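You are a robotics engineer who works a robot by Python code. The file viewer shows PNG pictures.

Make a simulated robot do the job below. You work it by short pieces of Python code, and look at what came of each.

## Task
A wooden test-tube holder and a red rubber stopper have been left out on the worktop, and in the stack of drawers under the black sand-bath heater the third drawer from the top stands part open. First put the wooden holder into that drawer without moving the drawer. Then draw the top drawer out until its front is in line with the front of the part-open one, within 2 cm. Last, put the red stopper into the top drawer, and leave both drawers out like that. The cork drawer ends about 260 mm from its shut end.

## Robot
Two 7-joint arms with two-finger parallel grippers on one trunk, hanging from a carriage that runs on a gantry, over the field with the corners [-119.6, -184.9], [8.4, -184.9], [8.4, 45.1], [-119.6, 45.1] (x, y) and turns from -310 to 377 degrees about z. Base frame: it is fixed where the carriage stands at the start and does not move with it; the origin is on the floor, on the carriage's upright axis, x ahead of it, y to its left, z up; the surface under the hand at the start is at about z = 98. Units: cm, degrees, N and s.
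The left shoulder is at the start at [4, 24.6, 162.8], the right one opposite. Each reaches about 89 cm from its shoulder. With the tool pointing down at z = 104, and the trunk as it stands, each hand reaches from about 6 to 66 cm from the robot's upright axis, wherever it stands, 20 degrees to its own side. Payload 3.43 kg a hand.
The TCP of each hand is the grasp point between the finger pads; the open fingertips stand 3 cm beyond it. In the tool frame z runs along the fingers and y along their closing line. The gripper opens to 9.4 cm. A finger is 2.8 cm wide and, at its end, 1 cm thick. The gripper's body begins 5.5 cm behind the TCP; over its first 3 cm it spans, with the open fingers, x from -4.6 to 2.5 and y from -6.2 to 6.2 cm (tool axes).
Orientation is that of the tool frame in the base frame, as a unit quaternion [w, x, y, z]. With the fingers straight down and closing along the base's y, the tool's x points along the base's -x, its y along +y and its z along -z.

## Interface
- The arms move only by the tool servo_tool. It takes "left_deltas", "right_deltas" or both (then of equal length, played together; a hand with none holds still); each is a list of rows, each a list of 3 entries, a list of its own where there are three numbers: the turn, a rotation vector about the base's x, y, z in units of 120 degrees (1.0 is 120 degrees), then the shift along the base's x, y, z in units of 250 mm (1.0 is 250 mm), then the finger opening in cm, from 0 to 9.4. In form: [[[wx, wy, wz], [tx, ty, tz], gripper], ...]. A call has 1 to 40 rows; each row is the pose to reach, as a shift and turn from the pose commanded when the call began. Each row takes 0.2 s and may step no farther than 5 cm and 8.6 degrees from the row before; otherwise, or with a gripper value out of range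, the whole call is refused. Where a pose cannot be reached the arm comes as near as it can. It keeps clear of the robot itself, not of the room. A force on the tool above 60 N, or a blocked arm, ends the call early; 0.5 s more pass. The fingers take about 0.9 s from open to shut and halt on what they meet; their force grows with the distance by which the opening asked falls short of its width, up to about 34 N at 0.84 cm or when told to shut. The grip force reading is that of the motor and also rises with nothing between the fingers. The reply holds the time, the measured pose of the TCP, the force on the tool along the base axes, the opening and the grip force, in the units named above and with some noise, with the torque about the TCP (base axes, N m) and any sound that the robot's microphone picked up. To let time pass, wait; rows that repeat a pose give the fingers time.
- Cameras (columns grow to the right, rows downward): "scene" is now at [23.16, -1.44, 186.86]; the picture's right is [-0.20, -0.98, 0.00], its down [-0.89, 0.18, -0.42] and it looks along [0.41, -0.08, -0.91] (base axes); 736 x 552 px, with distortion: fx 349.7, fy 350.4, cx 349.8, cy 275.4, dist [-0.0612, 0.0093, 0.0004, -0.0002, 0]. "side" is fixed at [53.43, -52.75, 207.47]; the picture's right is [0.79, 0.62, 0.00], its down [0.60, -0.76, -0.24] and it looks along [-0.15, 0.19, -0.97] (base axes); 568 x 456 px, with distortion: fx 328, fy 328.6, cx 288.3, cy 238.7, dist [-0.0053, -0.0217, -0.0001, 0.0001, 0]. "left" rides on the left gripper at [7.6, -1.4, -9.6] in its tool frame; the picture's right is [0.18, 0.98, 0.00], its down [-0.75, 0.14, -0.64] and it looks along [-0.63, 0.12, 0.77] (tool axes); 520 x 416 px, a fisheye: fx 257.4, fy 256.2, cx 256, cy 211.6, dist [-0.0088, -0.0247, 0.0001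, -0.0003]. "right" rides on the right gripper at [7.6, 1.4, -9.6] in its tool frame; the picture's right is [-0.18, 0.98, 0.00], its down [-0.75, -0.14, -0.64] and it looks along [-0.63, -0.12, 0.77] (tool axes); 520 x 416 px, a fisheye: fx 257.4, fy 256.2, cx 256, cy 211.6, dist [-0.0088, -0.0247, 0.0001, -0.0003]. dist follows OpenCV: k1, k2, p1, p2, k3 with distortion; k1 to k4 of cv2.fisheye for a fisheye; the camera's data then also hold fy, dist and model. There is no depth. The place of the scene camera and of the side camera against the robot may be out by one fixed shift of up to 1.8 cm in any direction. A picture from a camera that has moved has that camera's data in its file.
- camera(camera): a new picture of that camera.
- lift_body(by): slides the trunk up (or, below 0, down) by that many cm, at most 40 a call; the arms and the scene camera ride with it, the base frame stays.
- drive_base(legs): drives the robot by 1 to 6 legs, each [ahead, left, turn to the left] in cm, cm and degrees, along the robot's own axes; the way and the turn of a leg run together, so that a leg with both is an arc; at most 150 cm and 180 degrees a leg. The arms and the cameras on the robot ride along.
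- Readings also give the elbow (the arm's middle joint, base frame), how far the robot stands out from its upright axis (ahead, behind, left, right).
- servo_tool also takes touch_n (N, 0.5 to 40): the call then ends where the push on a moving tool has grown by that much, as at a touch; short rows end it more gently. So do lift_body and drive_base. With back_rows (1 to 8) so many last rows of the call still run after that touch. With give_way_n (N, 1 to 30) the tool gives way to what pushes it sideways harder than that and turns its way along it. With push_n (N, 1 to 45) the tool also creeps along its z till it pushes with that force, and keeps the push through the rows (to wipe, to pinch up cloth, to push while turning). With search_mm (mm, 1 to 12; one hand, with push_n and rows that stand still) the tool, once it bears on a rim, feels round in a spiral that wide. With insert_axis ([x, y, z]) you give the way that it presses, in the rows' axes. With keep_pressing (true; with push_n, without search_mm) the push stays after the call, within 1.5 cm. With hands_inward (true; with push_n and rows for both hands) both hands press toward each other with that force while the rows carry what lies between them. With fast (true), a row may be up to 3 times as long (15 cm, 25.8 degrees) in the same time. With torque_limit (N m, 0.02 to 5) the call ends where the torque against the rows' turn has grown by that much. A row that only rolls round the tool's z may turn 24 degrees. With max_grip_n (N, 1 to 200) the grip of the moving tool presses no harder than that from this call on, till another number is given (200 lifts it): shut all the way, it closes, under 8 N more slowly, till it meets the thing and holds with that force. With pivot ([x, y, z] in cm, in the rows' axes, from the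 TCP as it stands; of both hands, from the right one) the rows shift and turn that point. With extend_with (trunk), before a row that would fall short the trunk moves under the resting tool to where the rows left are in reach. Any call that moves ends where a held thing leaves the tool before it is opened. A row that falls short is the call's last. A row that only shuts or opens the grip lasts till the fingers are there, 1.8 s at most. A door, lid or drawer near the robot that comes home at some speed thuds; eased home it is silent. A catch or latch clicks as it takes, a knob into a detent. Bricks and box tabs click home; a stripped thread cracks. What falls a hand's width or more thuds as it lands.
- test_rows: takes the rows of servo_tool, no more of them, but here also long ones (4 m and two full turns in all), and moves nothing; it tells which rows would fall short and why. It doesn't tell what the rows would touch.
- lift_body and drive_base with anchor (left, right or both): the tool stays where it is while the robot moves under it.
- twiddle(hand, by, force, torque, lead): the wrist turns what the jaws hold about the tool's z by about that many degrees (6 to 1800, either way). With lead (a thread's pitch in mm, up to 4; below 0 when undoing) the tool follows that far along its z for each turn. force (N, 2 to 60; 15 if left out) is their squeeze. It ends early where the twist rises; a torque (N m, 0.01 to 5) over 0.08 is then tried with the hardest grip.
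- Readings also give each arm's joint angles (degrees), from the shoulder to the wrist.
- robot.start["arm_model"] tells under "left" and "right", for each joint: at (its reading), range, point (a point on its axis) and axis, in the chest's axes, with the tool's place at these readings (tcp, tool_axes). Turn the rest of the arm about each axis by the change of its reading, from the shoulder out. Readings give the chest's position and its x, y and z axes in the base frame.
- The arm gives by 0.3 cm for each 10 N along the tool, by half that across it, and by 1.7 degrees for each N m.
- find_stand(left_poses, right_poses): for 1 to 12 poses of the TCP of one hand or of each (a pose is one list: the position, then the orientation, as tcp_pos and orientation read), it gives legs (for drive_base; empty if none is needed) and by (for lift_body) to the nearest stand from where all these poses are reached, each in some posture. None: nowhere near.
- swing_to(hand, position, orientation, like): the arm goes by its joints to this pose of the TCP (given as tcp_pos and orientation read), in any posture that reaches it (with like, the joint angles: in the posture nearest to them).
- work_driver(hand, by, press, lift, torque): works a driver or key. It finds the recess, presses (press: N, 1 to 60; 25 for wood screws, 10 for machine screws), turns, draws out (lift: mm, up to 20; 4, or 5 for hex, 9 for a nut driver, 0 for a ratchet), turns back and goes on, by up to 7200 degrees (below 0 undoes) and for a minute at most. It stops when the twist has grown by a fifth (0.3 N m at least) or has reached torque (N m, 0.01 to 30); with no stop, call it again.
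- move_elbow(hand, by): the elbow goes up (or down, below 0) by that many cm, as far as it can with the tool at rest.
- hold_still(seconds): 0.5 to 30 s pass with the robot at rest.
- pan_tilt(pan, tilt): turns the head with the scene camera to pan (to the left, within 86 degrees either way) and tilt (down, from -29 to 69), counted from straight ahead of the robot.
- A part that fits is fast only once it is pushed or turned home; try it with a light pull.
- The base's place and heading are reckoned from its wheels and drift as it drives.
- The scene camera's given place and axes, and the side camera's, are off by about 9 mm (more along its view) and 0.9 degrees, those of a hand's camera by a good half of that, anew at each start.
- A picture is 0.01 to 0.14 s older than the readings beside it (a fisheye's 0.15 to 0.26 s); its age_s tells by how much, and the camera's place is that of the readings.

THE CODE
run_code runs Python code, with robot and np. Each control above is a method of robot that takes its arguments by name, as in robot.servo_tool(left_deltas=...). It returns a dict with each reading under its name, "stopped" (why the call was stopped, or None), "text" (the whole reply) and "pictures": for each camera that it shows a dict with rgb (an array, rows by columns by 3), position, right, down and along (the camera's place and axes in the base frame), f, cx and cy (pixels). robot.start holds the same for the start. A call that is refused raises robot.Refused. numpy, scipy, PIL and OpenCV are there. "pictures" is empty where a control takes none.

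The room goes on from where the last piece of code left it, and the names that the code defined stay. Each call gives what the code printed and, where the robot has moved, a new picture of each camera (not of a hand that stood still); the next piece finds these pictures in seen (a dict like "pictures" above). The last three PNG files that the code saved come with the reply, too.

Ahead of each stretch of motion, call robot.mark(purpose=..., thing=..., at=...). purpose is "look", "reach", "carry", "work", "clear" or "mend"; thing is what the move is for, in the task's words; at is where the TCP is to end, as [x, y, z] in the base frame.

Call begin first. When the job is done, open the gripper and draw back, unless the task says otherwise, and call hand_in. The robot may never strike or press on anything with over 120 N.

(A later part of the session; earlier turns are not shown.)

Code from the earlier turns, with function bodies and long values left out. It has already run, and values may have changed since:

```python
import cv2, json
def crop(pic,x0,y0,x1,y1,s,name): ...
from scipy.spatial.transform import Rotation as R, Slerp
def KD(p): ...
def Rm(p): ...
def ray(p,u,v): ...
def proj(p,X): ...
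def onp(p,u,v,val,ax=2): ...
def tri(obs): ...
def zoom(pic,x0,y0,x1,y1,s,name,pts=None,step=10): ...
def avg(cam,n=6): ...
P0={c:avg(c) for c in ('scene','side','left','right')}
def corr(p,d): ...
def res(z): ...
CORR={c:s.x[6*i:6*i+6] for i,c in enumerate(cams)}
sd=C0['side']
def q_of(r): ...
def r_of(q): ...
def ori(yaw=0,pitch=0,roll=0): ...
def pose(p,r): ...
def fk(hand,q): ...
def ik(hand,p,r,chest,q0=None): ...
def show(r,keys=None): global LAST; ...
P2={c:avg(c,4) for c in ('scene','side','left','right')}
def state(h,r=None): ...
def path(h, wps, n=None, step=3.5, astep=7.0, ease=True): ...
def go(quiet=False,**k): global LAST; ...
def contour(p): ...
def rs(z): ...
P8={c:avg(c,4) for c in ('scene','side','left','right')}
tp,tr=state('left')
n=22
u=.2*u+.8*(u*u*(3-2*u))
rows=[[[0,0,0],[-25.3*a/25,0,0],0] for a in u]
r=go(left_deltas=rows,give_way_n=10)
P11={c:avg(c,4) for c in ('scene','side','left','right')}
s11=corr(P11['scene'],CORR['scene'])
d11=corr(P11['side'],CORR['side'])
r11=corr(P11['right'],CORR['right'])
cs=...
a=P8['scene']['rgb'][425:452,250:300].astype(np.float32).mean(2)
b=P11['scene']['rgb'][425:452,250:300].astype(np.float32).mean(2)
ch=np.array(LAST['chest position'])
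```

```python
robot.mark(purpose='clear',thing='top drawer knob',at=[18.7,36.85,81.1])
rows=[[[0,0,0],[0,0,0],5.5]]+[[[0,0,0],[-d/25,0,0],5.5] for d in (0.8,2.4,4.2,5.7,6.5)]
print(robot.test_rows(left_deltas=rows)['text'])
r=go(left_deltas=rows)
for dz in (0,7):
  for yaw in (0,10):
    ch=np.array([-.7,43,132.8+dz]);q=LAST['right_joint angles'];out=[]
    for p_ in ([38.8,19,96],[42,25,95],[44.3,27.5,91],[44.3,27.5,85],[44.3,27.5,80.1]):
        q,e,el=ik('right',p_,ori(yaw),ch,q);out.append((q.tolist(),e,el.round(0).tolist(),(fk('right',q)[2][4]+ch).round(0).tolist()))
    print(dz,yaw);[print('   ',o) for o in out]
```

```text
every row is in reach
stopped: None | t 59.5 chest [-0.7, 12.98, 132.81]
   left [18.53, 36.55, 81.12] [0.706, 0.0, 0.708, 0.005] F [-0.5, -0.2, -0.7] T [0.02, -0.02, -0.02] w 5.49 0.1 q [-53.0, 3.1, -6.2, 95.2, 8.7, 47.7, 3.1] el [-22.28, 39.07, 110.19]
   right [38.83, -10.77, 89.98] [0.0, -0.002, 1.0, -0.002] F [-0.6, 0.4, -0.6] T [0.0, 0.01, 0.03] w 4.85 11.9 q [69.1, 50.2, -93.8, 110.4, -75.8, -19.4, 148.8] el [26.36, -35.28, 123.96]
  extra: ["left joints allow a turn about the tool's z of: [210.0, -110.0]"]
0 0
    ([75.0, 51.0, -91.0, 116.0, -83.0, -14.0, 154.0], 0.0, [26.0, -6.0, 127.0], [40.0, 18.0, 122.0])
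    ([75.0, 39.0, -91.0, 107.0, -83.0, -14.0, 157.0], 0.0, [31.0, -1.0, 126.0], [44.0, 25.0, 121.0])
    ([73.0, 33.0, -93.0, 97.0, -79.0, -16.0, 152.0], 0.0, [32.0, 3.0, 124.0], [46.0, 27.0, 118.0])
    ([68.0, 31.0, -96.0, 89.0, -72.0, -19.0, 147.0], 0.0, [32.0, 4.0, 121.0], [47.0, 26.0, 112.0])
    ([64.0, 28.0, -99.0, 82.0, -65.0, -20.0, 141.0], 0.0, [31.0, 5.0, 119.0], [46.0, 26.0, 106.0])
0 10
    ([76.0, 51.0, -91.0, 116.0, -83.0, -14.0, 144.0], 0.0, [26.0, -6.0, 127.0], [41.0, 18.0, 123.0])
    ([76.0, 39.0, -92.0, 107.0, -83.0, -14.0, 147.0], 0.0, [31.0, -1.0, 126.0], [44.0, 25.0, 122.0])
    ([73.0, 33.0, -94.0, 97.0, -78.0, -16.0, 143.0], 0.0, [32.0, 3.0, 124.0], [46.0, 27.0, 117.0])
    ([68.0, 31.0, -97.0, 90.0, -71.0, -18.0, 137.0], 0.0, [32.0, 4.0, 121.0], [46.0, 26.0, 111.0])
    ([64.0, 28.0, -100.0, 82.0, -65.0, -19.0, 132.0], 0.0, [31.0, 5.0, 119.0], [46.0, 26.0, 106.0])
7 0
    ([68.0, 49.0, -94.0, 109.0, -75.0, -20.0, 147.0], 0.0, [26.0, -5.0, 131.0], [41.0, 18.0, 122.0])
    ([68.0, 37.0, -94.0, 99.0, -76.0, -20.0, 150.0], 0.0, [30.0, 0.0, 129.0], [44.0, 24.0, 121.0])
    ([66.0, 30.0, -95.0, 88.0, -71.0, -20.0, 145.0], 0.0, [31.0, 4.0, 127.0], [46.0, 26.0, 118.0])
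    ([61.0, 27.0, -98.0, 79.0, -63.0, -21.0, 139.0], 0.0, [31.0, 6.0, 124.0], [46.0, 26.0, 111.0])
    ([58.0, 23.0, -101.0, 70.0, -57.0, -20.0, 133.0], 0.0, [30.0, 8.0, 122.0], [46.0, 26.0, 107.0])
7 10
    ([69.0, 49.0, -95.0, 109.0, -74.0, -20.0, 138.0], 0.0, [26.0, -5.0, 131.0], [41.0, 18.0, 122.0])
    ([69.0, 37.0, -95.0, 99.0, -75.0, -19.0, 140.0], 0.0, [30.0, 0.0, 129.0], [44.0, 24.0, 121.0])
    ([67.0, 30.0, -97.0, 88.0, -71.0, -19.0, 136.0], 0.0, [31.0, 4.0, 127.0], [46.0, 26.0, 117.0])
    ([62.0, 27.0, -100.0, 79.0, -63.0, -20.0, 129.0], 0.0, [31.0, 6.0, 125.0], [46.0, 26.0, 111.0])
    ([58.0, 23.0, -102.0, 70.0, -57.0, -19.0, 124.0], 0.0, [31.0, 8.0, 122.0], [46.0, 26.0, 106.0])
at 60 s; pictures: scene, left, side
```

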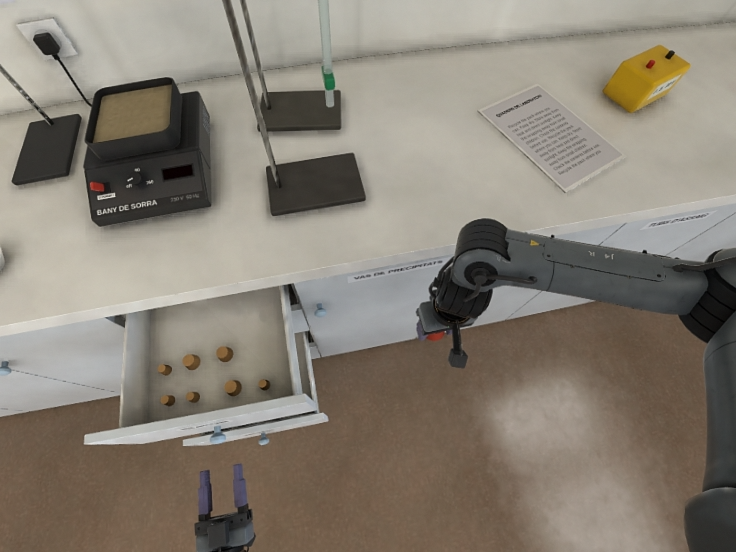

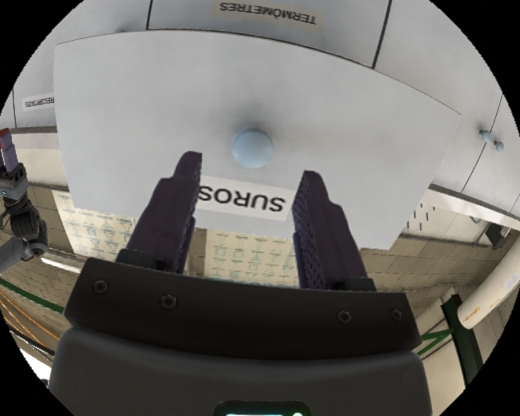

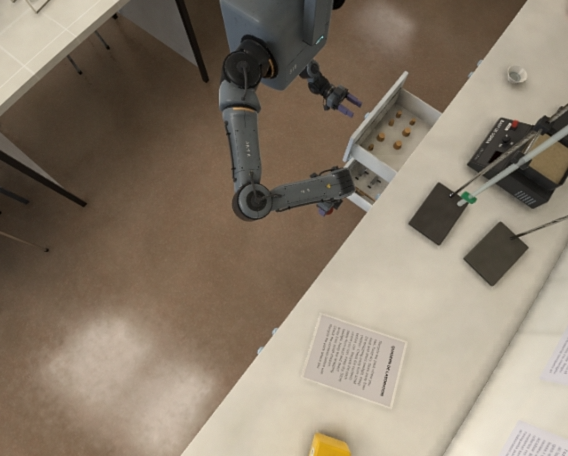

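```python
robot.mark(purpose='carry',thing='red rubber stopper',at=[44.3,27.5,80.1])
r=robot.lift_body(by=7);print(r['stopped'],r['right_tcp_pos'],r['right_width'])
if not r['stopped']:
    r=robot.drive_base(legs=[[0.5,28,0]]);show(r)
    P12={c:avg(c,4) for c in ('scene','side','left','right')};R12=r
    r12=corr(P12['right'],CORR['right']);s12=corr(P12['scene'],CORR['scene'])
    CK=[tri([(s11,*a),(d11,*b)])[0] for a,b in cs]+[[29.45,16.64,92.9],[30.98,16.65,92.9],[29.4,56.3,92.9]]+[[x,y,86.8] for x in (33,40,47,54) for y in (19,20)]
    zoom(r12,150,0,520,300,3,'a.png',pts=proj(r12,CK),step=20)
    zoom(s12,220,220,540,430,3.5,'b.png',pts=proj(s12,CK),step=20)
```

```text
None [38.78, -10.82, 96.98] 4.85
stopped: None
clock: 63.2
left_tcp_pos: [18.5, 64.59, 88.05]
left_orientation: [0.706, -0.001, 0.708, 0.006]
left_ft_force: [-0.6, 0.2, 0.2]
left_ft_torque: [0.0, 0.02, -0.03]
left_width: 5.49
left_grasp_force: 0.0
left_joint angles: [-52.9, 3.2, -6.2, 95.1, 8.8, 47.7, 3.2]
left_elbow: [-22.07, 66.69, 117.03]
right_tcp_pos: [38.85, 17.22, 97.0]
right_orientation: [0.0, -0.004, 1.0, -0.001]
right_ft_force: [0.8, 0.7, 0.2]
right_ft_torque: [0.0, -0.01, 0.02]
right_width: 4.85
right_grasp_force: 12.1
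right_joint angles: [69.1, 50.1, -93.9, 110.3, -75.6, -19.4, 148.7]
right_elbow: [26.37, -7.09, 131.02]
trunk travel left (down, up): [-55.2, 22.9]
robot x, y, heading: [-0.81, 41.42, 0.8]
stands out: [47.8, 28.7, 31.7, 55.6]
chest position: [-0.68, 41.05, 140.08]
chest axes: [[0.9999, 0.0161, 0.0], [-0.0161, 0.9999, 0.0003], [0.0, -0.0003, 1.0]]
head pan, tilt: [-11.3, 65.4]
at 63 s; pictures: scene, right, left, side, a.png, b.png
```

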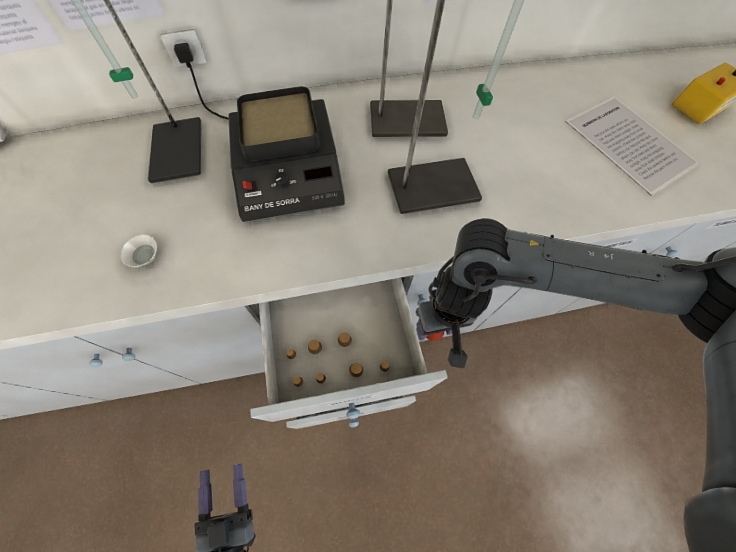

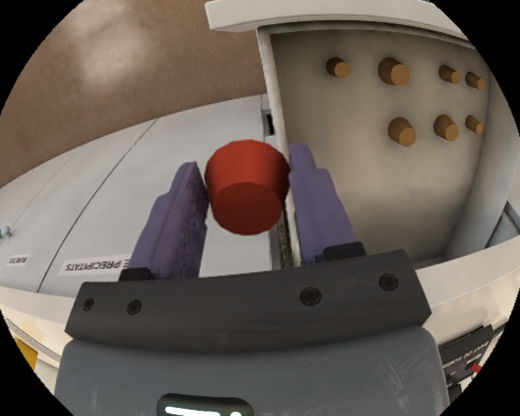

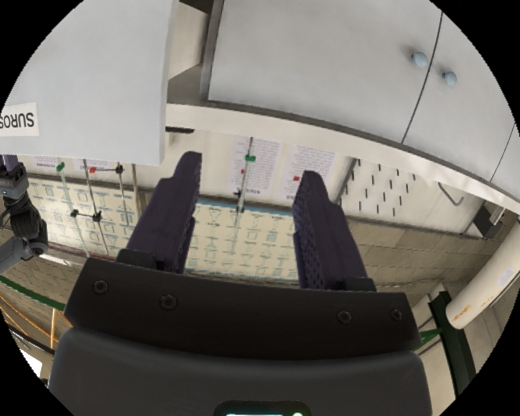

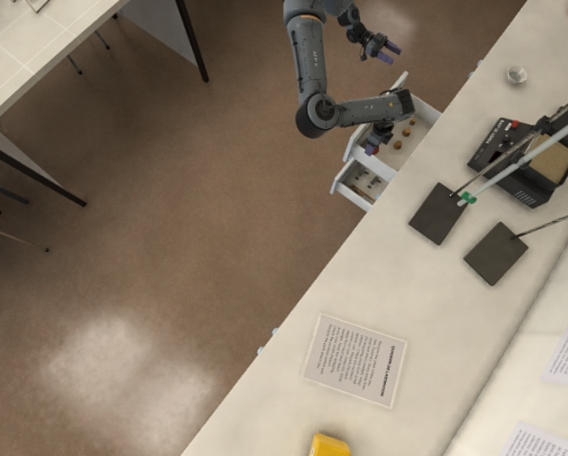

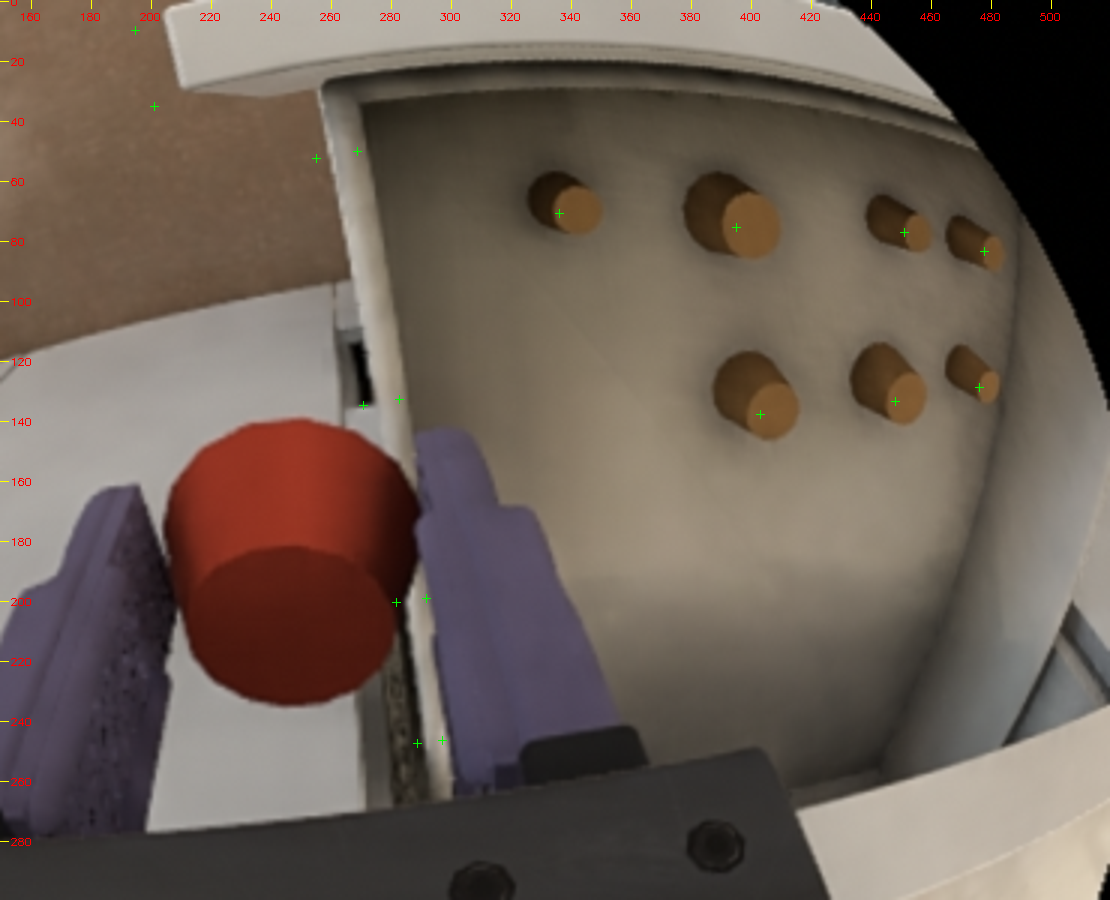

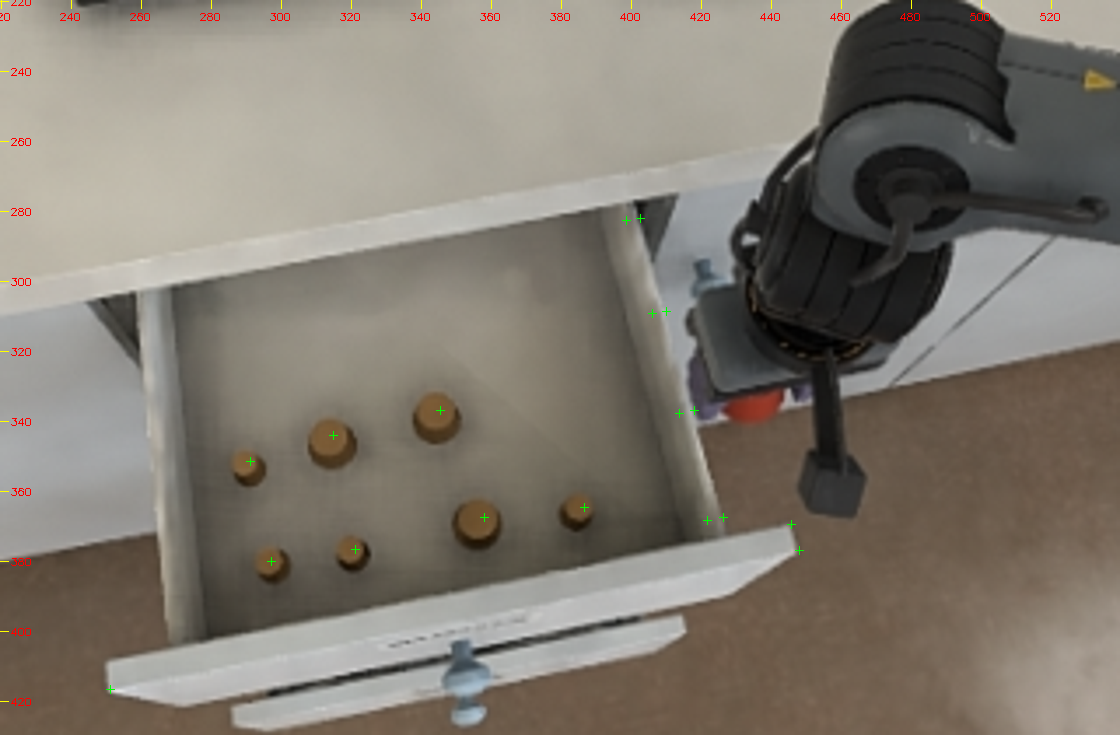

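```python
print(onp(r12,406.5,136.5,80.3),onp(r12,342,69.5,80.3),onp(r12,281,115,86.8),onp(r12,269.5,34,86.8),onp(r12,211,29,92.9))
rows=path('right',[([42.8,25.8,94.6],ori(1),0),([44,27.9,89],ori(2),0),([44,27.9,82.3],ori(2),0)],step=2.0)
t=robot.test_rows(right_deltas=rows)['text'];print(len(rows),t)
if 'every row' in t: r=go(right_deltas=rows)
```

```text
[44.79 35.58 80.3 ] [36.27 27.32 80.3 ] [38.42 20.08 86.8 ] [31.73 20.28 86.8 ] [30.79 17.21 92.9 ]
12 every row is in reach
stopped: None | t 66.1 chest [-0.68, 41.07, 140.05]
   left [18.51, 64.58, 88.05] [0.706, -0.001, 0.708, 0.005] F [-0.9, -0.2, 0.9] T [0.03, -0.03, -0.04] w 5.49 0.1 q [-53.0, 3.2, -6.2, 95.2, 8.8, 47.7, 3.1] el [-22.57, 66.83, 116.85]
   right [43.99, 27.98, 82.26] [0.0, -0.015, 1.0, 0.0] F [0.4, -0.1, -1.5] T [0.02, 0.03, 0.0] w 4.85 12.0 q [59.9, 23.2, -101.2, 74.0, -59.7, -20.2, 137.4] el [31.39, 6.35, 123.22]
  extra: ["right joints allow a turn about the tool's z of: [210.0, -330.0]"]
at 66 s; pictures: scene, right, left, side
```

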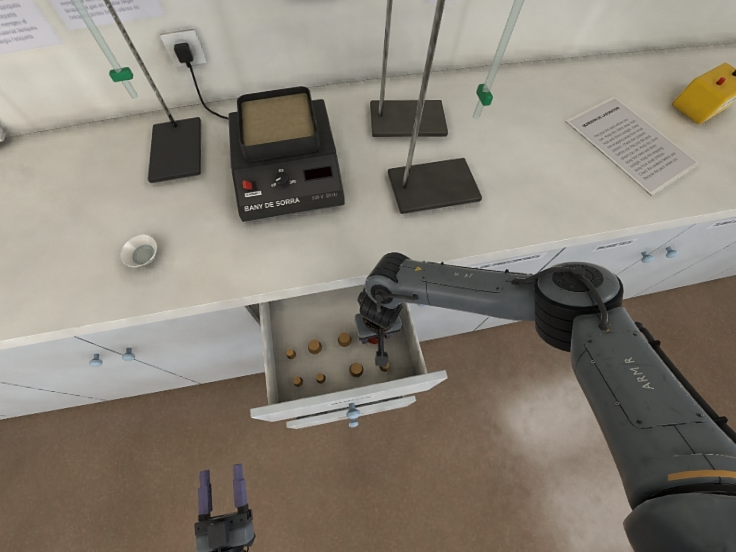

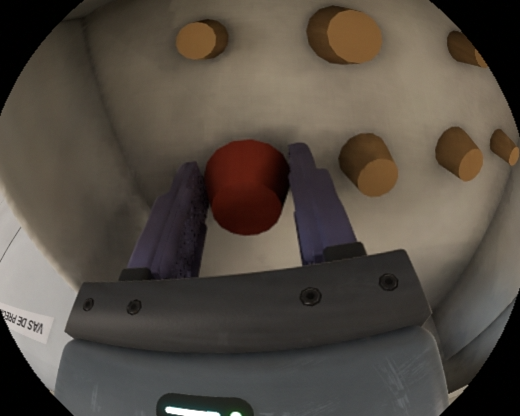

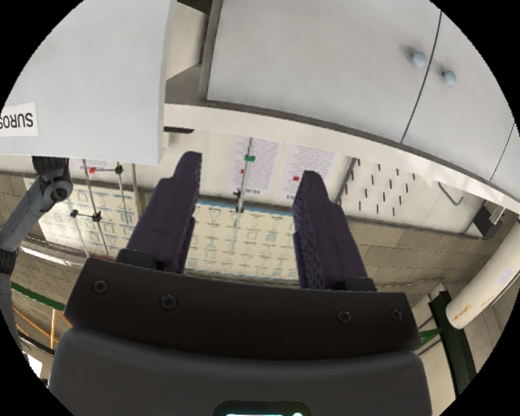

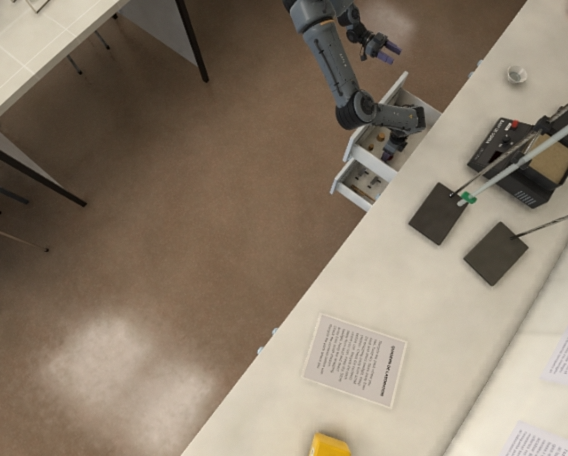

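```python
rows=[[[0,0,0],[0,0,-0.3*i/25],0] for i in range(1,11)]
r=go(right_deltas=rows,touch_n=2.5)
```

```text
stopped: stopped in row 8 (right hand): the force on the tool changed by as much as was asked; the commanded pose now lies on the row's line, as far along as the tool got | t 68.2 chest [-0.68, 41.08, 140.04]
   left [18.5, 64.6, 88.05] [0.706, 0.0, 0.708, 0.005] F [-0.9, 0.3, 0.4] T [0.01, -0.03, -0.02] w 5.49 0.0 q [-53.0, 3.2, -6.2, 95.2, 8.8, 47.7, 3.1] el [-22.57, 66.83, 116.85]
   right [44.11, 28.06, 80.3] [0.0, -0.015, 1.0, 0.001] F [-1.2, -0.2, 0.4] T [0.05, 0.03, -0.02] w 4.85 11.7 q [58.1, 21.6, -101.6, 70.0, -57.4, -19.8, 134.9] el [30.86, 7.4, 122.2]
  extra: ["right joints allow a turn about the tool's z of: [200.0, -330.0]", "stopped in row 8 (right hand): the force on the tool changed by as much as was asked; the commanded pose now lies on the row's line, as far along as the tool got"]
at 68 s; pictures: scene, right, side
```

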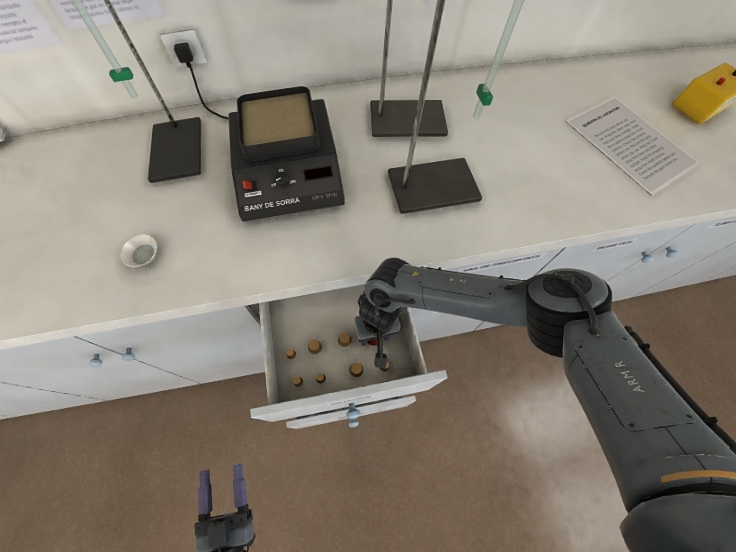

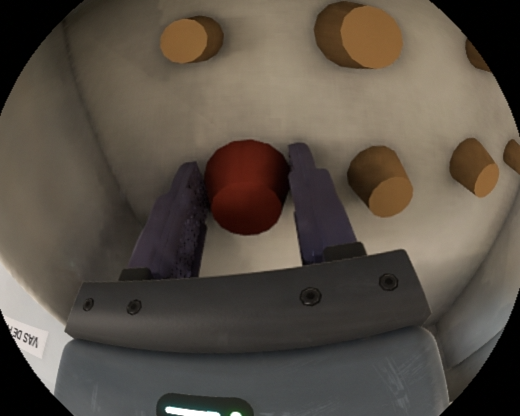

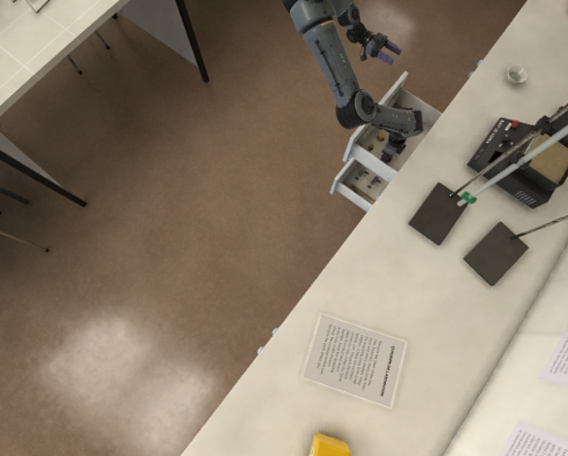

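```python
robot.mark(purpose='clear',thing='red rubber stopper',at=[44,28,107])
r=go(right_deltas=[[[0,0,0],[0,0,0],6.1]]+[[[0,0,0],[0,0,d/25],6.1] for d in (0.5,1.8,3.6,5.2,6.2)])
if not r['stopped']:
    r=robot.lift_body(by=21);show(r)
P13={c:avg(c,4) for c in ('scene','side','left','right')}
s13=corr(P13['scene'],CORR['scene']);d13=corr(P13['side'],CORR['side'])
zoom(s13,260,280,450,450,5.5,'a.png')
zoom(d13,320,60,460,220,6.5,'b.png')
df=np.abs(P13['side']['rgb'].astype(int)-P2['side']['rgb'].astype(int)).clip(0,85)*3
zoom(dict(rgb=df.astype(np.uint8)),200,0,568,456,2.2,'c.png',step=40)
```

```text
stopped: None | t 70.3 chest [-0.68, 41.08, 140.04]
   left [18.5, 64.61, 88.05] [0.706, -0.002, 0.708, 0.006] F [-0.5, -0.2, -0.7] T [0.02, 0.0, 0.01] w 5.49 0.1 q [-53.0, 3.2, -6.2, 95.2, 8.8, 47.7, 3.1] el [-22.57, 66.83, 116.85]
   right [43.89, 27.97, 86.43] [0.0, -0.015, 1.0, 0.001] F [0.4, 0.6, -0.2] T [0.04, 0.0, 0.02] w 6.06 0.1 q [62.1, 26.1, -97.5, 81.2, -65.9, -21.5, 141.4] el [31.92, 4.68, 124.83]
  extra: ["right joints allow a turn about the tool's z of: [40.0, -340.0]"]
stopped: None
clock: 73.5
left_tcp_pos: [18.56, 64.69, 109.01]
left_orientation: [0.706, -0.001, 0.708, 0.006]
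left_ft_force: [-0.1, 0.3, 0.6]
left_ft_torque: [-0.02, 0.04, -0.02]
left_width: 5.49
left_grasp_force: 0.3
left_joint angles: [-53.0, 3.2, -6.3, 95.2, 8.9, 47.6, 3.2]
left_elbow: [-22.23, 66.88, 137.85]
right_tcp_pos: [44.05, 28.09, 107.32]
right_orientation: [0.0, -0.015, 1.0, 0.001]
right_ft_force: [0.1, 0.1, -0.1]
right_ft_torque: [0.04, 0.03, 0.02]
right_width: 6.06
right_grasp_force: 0.0
right_joint angles: [62.9, 26.0, -98.6, 81.4, -65.5, -20.9, 141.9]
right_elbow: [32.0, 4.96, 145.89]
trunk travel left (down, up): [-76.1, 2.0]
robot x, y, heading: [-0.81, 41.47, 0.8]
stands out: [53.1, 28.7, 31.7, 44.2]
chest position: [-0.63, 41.02, 160.75]
chest axes: [[0.9999, 0.016, 0.0], [-0.016, 0.9999, 0.0], [0.0, 0.0, 1.0]]
head pan, tilt: [-11.3, 65.4]
at 74 s; pictures: scene, right, left, side, a.png, b.png, c.png
```

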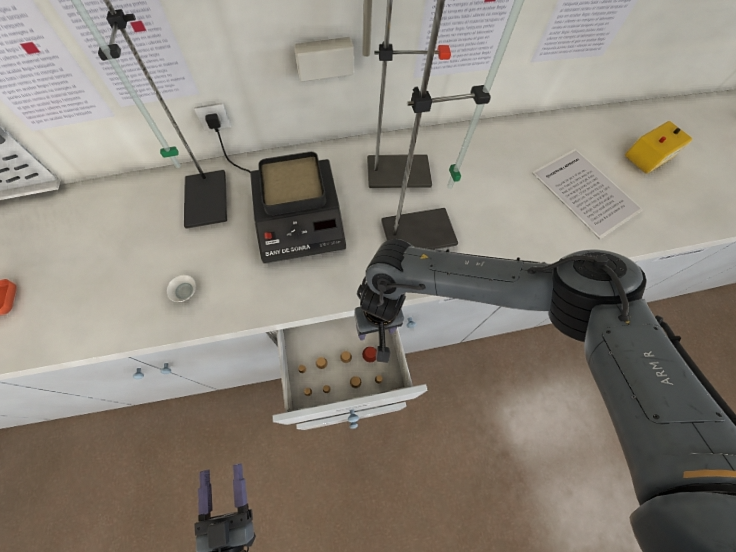

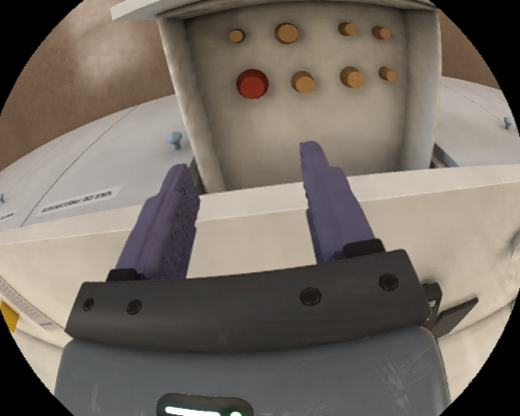

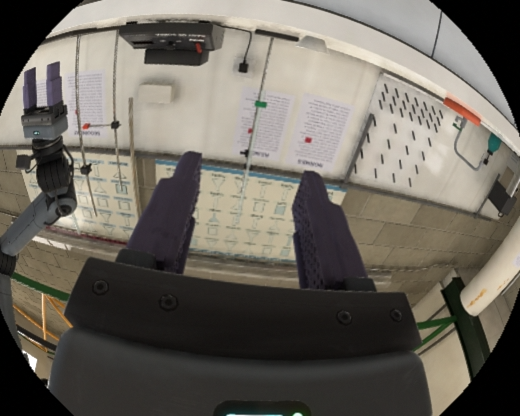

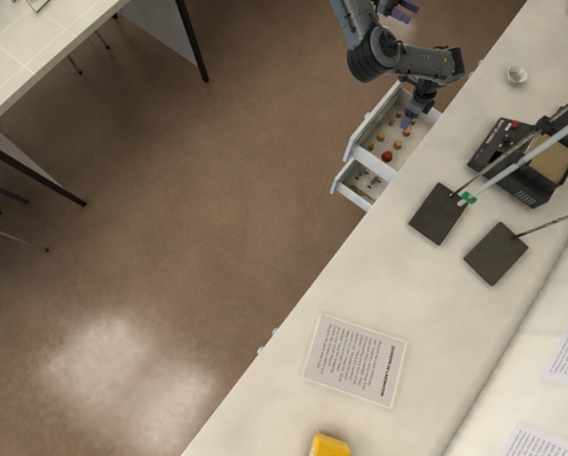

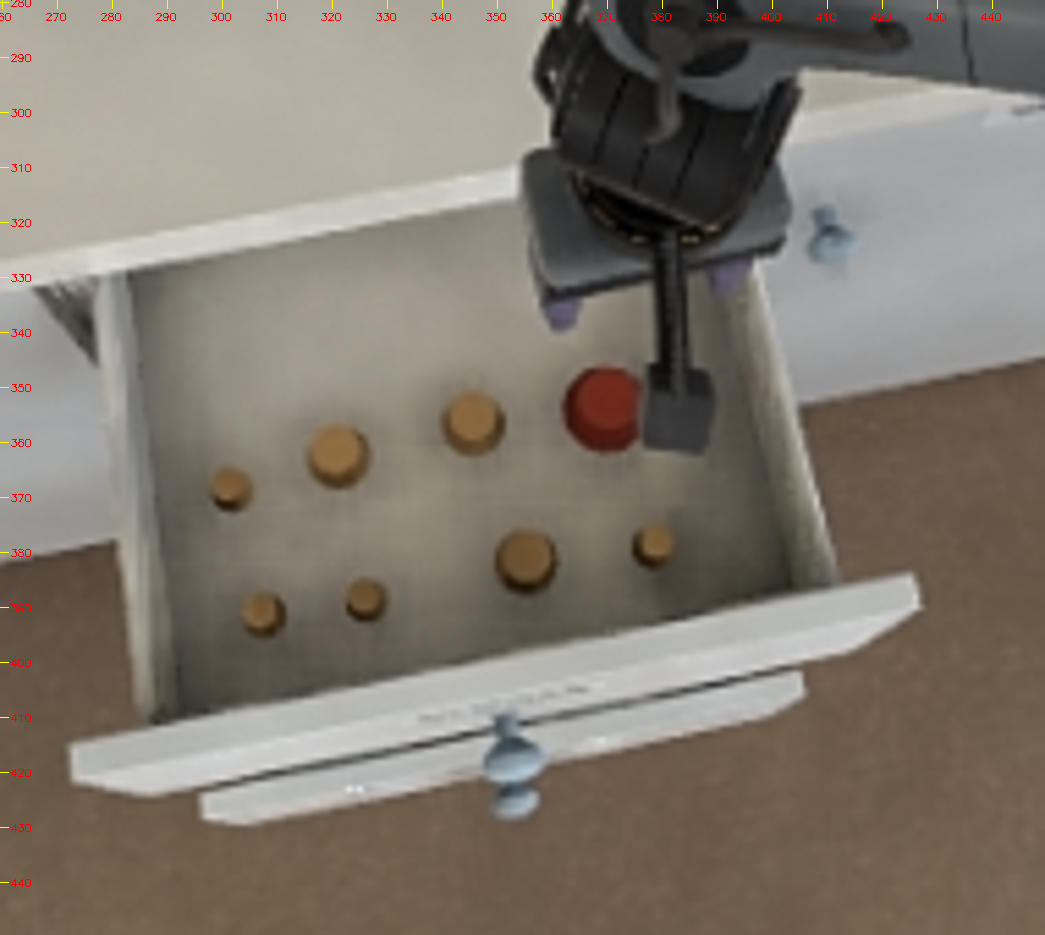

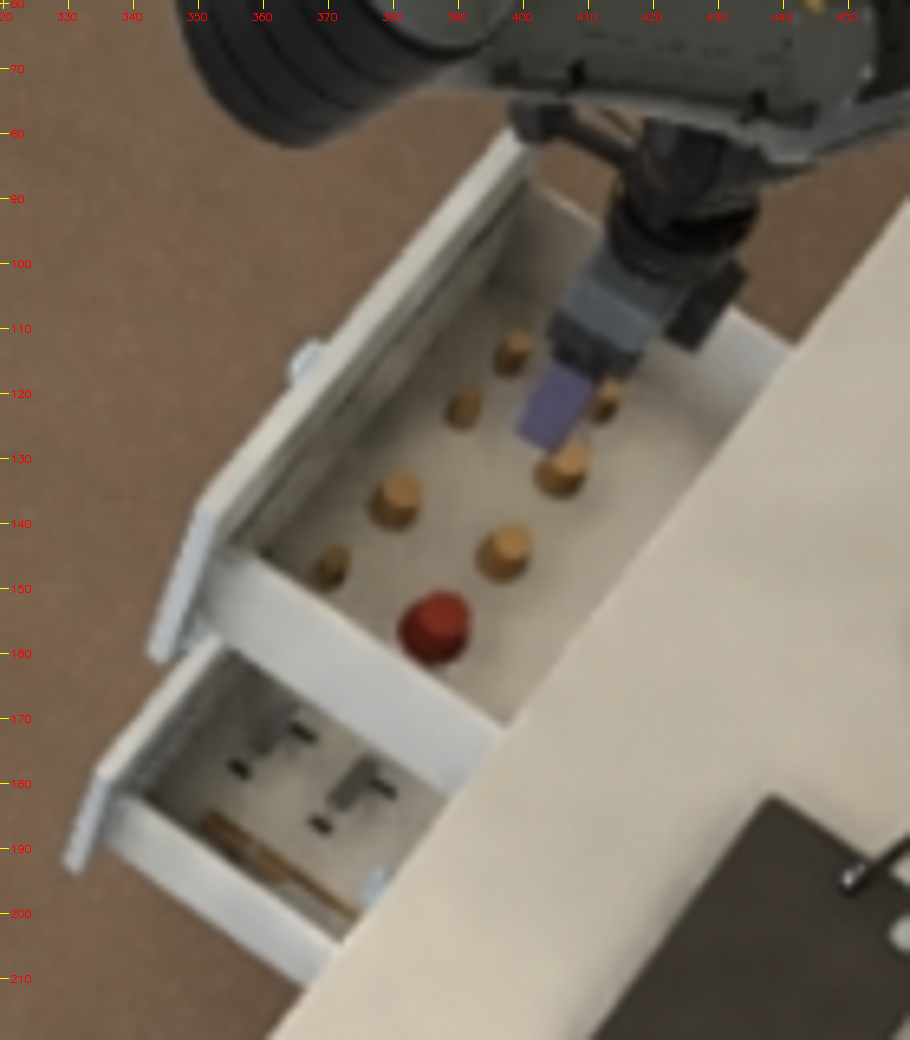

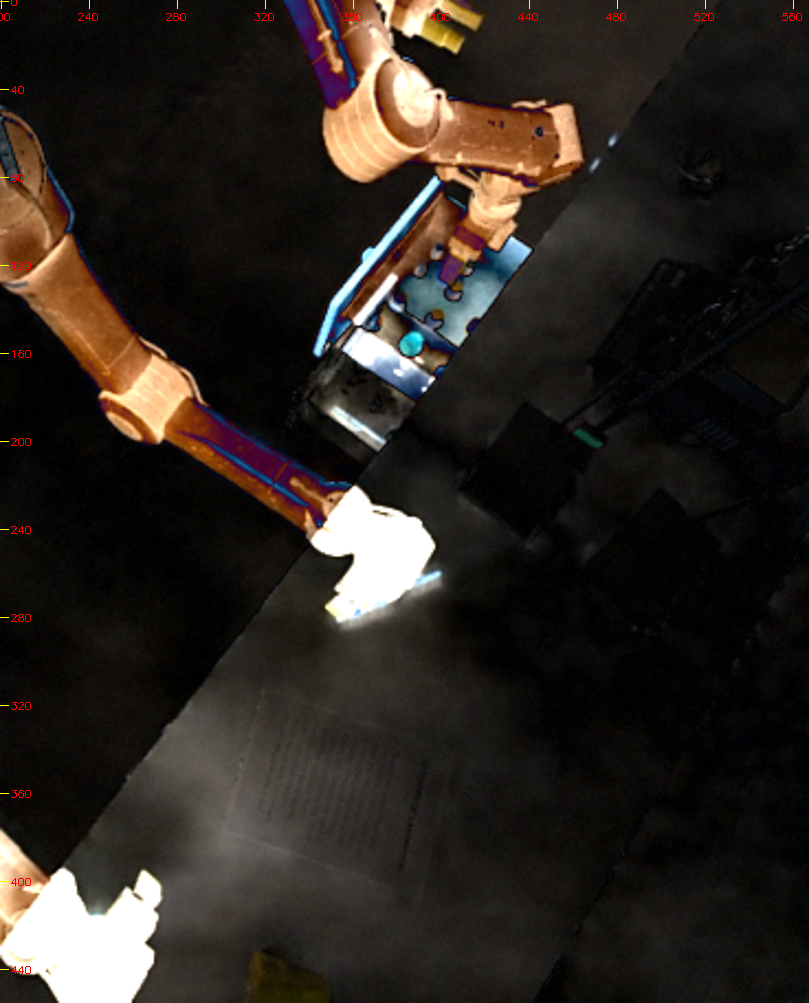

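```python
print('side: top',onp(d13,350.3,136.8,92.9),'third',onp(d13,334.2,178,53))
print('scene: top',onp(s13,272.7,421.7,92.9),onp(s13,427,390,92.9),'third',onp(s13,296.5,428.6,53),onp(s13,406.2,406,53))
print('knobs',onp(s13,353,418,81.2),onp(s13,353.5,425.5,41.3))
```

```text
side: top [29.43 16.69 92.9 ] third [28.45 16.75 53.  ]
scene: top [29.29 56.41 92.9 ] [29.45 16.78 92.9 ] third [28.56 56.37 53.  ] [28.66 16.61 53.  ]
knobs [27.03 36.51 81.2 ] [26.19 36.35 41.3 ]
at 74 s; pictures: none, as the robot has not moved
```

Request:
hand_in()

```text
Handed in.
```

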